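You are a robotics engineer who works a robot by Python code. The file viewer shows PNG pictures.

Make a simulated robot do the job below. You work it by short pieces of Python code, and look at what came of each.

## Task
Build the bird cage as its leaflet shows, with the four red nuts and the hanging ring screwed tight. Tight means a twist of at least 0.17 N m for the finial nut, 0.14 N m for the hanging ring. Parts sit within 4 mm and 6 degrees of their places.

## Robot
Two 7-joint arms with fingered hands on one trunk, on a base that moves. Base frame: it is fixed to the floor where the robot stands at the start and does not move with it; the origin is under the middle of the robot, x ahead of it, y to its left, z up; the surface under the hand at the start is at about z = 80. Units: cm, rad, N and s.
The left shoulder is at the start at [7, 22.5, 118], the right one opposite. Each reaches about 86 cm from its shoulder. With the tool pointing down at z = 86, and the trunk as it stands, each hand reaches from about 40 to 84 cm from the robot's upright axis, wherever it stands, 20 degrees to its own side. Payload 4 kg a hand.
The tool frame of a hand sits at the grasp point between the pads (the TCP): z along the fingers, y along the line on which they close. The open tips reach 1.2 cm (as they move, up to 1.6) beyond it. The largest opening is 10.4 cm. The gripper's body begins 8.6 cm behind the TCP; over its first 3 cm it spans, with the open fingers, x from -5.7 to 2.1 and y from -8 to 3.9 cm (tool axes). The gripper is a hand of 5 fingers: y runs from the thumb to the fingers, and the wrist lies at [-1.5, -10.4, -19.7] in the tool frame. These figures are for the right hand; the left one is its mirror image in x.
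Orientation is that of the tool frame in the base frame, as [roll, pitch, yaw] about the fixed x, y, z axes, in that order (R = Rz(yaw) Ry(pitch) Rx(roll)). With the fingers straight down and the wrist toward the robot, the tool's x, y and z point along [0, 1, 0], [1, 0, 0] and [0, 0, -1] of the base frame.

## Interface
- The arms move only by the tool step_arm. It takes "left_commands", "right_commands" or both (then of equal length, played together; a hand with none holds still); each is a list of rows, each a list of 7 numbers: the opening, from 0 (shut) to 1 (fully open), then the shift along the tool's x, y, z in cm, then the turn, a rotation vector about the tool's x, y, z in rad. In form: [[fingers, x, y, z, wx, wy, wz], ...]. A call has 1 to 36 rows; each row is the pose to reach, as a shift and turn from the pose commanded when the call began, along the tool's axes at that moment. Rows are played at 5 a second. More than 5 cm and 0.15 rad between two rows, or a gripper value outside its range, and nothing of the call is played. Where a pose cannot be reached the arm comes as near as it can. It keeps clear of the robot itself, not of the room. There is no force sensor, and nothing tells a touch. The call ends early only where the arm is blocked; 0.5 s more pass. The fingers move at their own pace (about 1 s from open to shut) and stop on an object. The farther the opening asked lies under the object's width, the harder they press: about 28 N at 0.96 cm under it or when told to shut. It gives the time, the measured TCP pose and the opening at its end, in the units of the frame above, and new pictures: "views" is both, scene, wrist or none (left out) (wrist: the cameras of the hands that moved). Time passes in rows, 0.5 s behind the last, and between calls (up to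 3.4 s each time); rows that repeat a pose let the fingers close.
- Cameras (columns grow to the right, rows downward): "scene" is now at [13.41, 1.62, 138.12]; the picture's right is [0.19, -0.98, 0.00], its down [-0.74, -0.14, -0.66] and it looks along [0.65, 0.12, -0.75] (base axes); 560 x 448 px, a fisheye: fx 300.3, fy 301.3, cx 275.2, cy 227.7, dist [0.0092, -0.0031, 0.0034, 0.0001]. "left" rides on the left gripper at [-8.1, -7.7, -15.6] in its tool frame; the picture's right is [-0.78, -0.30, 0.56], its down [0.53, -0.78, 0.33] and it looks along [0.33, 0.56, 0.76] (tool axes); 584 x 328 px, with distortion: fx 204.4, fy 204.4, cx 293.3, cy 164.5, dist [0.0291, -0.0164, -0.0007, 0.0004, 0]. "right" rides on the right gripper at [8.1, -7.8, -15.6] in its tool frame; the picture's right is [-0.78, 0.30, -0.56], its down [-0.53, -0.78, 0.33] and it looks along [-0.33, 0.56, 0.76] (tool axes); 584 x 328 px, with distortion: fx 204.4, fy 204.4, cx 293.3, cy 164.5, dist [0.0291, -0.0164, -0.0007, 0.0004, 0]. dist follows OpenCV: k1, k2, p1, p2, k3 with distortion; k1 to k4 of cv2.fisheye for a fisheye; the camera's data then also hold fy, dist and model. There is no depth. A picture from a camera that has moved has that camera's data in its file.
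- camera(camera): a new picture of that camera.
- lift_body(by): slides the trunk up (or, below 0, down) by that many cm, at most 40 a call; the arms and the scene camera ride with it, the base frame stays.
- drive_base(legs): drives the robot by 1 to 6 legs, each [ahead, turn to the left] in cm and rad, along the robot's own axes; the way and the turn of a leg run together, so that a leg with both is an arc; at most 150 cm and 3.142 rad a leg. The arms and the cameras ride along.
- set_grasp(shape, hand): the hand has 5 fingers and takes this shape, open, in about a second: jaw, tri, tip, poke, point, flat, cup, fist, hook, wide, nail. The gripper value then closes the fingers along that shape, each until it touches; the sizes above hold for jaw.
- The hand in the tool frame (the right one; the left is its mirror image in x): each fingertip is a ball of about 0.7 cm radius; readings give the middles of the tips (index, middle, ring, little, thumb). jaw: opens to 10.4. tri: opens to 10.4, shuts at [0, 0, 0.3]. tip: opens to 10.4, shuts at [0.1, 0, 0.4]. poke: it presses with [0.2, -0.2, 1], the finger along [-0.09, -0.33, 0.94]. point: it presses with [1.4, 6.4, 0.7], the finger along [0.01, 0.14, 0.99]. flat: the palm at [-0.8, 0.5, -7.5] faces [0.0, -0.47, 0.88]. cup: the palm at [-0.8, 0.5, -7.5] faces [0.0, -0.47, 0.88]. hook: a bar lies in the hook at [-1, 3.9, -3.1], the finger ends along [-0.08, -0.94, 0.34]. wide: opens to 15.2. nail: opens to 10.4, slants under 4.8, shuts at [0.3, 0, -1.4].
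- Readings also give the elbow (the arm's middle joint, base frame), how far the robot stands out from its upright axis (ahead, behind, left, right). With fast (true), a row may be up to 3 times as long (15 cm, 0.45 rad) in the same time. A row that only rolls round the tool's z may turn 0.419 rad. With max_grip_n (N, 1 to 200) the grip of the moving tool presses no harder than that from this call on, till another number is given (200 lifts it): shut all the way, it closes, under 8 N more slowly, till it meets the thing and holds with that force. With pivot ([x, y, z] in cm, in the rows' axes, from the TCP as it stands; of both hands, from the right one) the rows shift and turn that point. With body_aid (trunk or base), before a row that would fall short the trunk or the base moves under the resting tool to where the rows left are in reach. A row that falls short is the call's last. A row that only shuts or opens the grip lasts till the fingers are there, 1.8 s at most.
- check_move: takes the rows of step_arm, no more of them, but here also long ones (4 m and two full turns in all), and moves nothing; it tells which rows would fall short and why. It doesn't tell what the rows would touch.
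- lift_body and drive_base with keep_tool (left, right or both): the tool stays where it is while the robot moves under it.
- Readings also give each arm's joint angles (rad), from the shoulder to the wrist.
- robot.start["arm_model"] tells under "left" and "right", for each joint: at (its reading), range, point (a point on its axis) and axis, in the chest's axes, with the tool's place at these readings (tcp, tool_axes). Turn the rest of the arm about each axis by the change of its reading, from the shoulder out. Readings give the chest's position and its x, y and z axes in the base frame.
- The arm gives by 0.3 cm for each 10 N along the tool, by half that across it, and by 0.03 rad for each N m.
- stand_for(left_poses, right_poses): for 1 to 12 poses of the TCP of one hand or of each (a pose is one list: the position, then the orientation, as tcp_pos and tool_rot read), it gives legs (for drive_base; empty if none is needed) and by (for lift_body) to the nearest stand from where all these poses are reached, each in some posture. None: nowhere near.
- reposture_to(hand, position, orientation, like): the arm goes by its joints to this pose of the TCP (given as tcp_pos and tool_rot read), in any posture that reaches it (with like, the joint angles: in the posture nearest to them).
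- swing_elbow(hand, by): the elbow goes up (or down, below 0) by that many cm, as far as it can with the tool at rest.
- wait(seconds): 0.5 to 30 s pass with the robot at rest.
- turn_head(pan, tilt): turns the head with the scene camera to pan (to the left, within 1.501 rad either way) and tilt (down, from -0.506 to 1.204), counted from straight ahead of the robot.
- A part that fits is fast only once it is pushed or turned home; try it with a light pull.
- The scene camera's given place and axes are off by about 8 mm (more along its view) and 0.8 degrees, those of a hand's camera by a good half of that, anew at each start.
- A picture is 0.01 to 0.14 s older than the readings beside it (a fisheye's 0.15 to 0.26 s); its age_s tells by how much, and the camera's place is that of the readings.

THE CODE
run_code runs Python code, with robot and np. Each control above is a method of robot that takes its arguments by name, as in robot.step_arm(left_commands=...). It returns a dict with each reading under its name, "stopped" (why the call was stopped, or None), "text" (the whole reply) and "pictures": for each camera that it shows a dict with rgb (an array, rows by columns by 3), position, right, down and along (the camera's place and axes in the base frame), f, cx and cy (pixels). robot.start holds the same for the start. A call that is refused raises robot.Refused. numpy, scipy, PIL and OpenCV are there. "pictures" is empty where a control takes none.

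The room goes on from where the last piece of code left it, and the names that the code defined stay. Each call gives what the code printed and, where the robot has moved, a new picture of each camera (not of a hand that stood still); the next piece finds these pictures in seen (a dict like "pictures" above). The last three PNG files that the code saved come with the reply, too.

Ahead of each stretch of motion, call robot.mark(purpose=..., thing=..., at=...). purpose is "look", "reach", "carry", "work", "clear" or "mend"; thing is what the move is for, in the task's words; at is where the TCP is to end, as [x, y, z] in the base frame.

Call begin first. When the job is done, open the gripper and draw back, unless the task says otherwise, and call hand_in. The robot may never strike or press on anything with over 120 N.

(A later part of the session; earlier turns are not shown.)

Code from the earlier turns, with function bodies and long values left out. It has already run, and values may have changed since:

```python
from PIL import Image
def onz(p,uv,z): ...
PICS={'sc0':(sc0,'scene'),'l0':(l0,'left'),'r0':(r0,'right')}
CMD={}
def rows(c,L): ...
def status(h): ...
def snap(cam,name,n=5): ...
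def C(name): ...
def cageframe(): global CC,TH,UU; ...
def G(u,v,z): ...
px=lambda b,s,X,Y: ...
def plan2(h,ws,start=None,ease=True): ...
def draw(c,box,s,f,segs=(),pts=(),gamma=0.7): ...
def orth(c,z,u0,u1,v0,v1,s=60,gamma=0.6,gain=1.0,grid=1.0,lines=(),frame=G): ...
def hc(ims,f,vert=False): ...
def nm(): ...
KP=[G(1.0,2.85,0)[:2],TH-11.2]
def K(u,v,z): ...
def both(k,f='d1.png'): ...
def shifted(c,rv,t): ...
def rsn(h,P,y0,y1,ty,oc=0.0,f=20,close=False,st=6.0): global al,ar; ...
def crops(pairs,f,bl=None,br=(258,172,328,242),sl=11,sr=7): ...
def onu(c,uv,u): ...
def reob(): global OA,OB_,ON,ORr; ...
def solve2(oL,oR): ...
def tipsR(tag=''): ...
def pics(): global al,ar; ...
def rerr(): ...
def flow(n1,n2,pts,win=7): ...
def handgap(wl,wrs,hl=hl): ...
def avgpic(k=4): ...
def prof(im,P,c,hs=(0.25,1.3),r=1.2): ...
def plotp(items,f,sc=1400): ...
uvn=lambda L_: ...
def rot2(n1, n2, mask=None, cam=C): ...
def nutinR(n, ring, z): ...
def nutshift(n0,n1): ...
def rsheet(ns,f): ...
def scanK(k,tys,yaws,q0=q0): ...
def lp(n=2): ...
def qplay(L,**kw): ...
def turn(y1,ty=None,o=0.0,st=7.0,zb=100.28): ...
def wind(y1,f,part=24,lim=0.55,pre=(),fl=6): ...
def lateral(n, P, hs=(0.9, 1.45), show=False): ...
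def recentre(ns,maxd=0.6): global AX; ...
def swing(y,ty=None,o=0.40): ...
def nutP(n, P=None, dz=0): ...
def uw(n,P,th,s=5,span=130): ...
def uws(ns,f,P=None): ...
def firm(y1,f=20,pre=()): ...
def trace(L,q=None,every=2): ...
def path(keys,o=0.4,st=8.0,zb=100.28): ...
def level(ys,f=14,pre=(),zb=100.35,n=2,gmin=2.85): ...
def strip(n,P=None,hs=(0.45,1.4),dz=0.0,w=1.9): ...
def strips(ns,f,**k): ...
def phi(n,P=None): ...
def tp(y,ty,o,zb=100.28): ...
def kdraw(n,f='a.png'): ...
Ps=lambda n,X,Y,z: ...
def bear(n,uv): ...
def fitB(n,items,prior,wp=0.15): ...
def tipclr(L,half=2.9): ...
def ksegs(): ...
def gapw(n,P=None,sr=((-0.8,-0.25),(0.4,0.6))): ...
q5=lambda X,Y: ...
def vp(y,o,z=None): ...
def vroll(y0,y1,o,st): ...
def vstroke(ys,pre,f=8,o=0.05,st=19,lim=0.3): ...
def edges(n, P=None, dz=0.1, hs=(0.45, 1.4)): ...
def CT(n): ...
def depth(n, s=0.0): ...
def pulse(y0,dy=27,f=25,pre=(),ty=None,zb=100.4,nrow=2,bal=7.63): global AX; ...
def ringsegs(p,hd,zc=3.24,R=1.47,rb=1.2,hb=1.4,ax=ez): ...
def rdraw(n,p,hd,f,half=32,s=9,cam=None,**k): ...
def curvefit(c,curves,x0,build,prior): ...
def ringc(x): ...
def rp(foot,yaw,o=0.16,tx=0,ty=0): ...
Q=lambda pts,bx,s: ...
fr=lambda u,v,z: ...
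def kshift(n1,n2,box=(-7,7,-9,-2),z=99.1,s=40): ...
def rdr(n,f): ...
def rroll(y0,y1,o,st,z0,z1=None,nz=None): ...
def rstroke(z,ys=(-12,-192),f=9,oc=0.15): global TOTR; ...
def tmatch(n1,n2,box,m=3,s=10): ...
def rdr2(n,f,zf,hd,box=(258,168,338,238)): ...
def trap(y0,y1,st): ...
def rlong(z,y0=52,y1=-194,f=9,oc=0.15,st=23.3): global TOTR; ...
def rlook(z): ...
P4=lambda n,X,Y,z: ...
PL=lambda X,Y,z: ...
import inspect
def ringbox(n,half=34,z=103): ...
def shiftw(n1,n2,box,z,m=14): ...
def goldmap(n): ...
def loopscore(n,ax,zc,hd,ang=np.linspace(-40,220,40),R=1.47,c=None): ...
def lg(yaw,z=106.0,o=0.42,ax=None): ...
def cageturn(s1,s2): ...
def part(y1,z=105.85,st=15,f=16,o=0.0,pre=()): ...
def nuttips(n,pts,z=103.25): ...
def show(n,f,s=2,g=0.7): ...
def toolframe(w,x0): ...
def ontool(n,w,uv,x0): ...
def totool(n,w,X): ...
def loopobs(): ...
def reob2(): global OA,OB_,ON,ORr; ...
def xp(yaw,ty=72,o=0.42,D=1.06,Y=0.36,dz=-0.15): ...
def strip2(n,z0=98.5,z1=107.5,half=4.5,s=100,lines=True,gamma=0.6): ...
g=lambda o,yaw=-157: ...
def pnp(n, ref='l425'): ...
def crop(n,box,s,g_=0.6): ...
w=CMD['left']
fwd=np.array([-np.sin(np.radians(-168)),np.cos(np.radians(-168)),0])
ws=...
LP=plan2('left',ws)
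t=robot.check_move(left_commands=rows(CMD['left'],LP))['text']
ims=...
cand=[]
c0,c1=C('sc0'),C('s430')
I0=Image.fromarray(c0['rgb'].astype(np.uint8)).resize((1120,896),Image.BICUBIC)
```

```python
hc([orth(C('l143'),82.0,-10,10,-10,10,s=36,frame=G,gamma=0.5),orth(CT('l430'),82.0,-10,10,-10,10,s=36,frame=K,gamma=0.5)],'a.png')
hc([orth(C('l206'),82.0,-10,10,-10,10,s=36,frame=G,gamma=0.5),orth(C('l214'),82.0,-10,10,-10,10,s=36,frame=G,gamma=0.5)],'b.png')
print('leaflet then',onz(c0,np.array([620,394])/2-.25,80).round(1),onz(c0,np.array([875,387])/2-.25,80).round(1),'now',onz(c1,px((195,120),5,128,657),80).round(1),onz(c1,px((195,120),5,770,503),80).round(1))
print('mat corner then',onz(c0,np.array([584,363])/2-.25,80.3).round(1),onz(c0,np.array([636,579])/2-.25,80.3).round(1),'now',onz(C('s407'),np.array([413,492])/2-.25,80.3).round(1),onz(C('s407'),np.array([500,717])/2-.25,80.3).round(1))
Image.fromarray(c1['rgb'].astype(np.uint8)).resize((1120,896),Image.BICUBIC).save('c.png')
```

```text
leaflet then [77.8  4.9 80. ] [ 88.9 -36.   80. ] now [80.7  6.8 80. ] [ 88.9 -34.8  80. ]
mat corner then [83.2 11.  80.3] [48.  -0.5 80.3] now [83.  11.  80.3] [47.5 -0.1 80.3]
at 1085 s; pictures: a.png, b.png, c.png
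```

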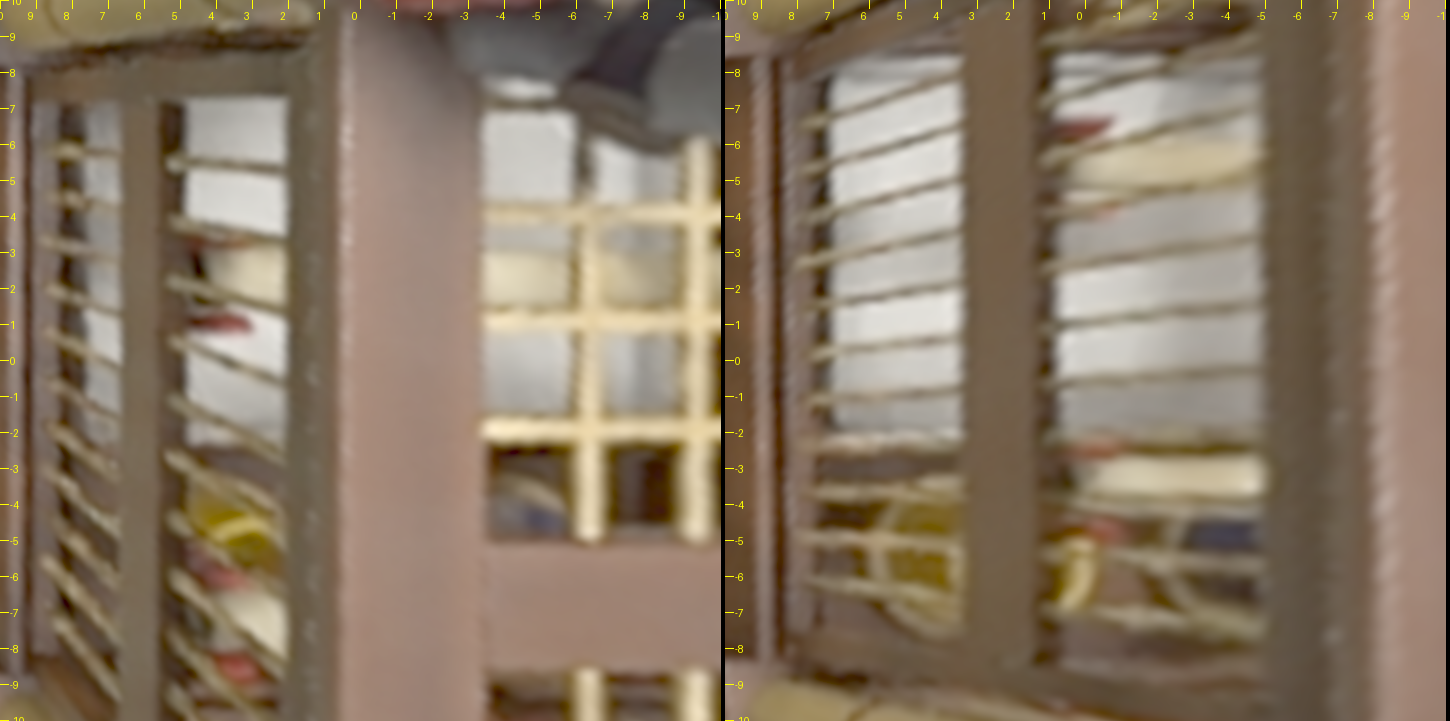

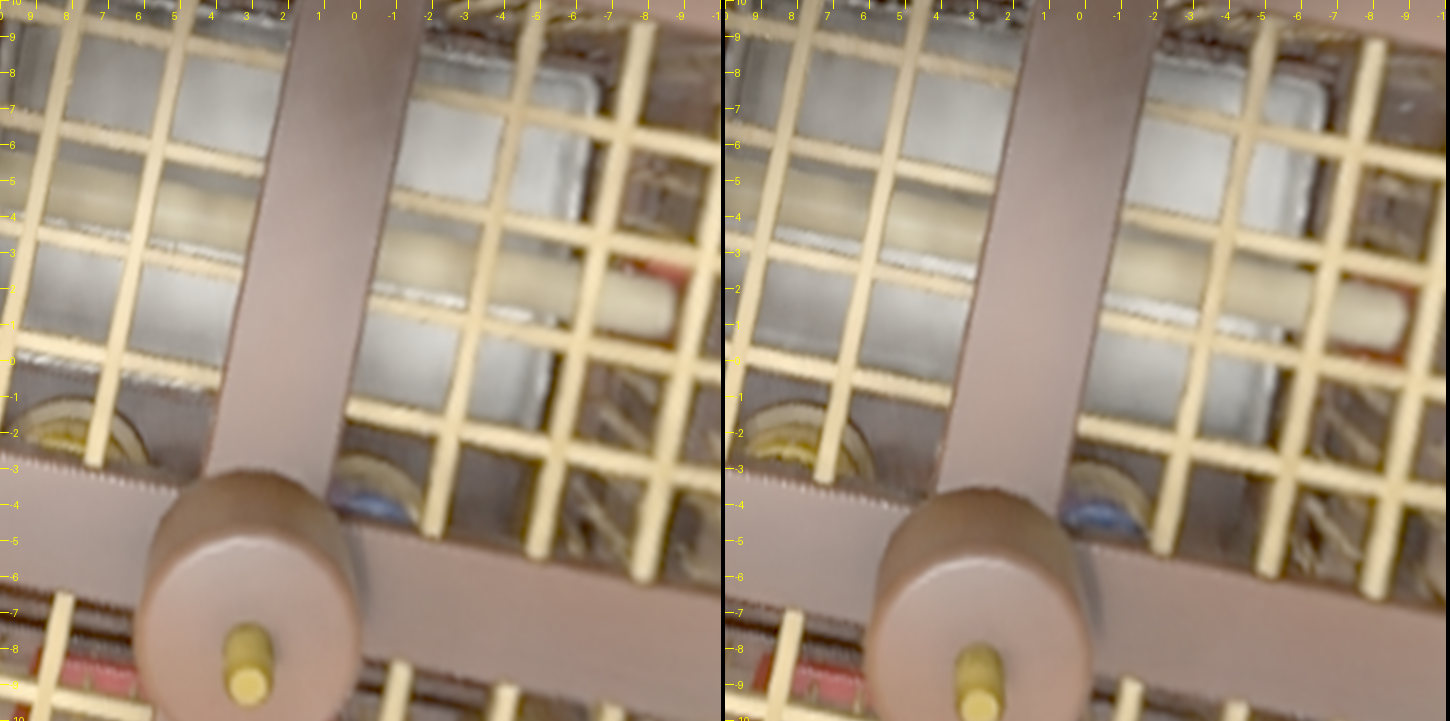

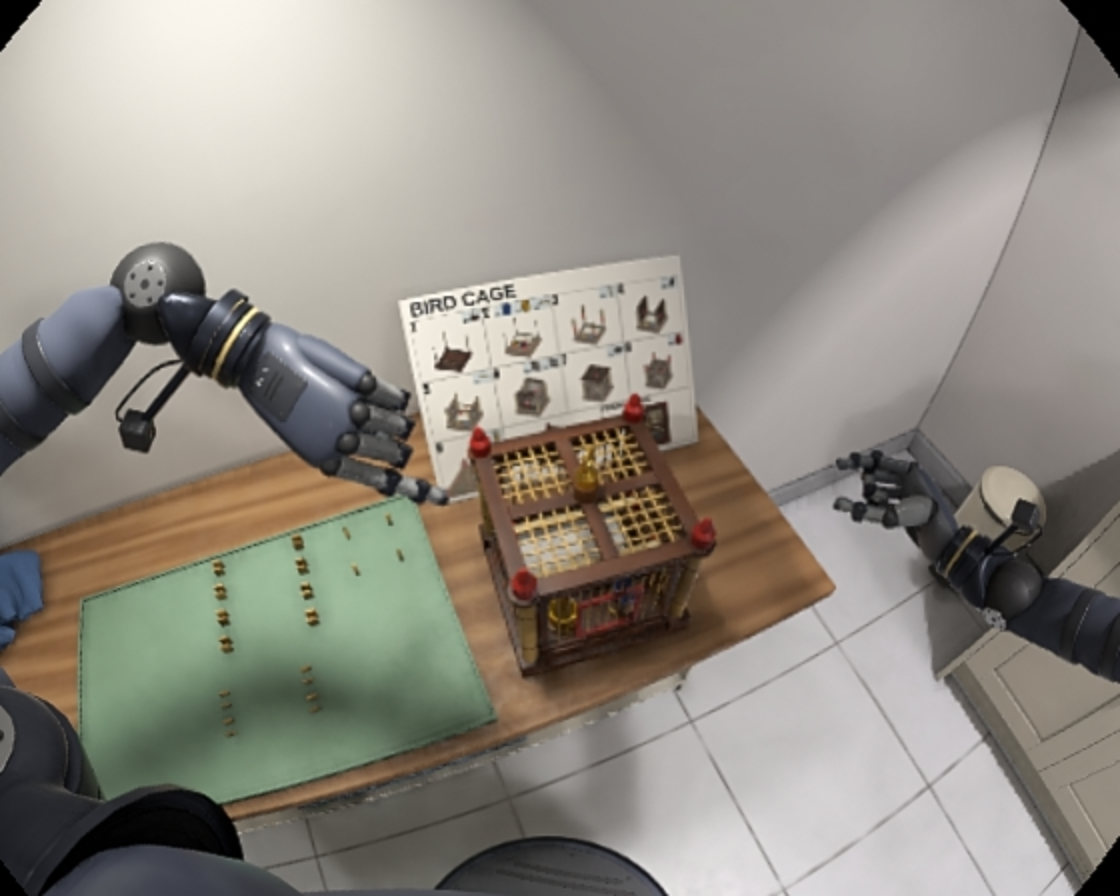

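Request:
hand_in()

```text
Handed in.
```

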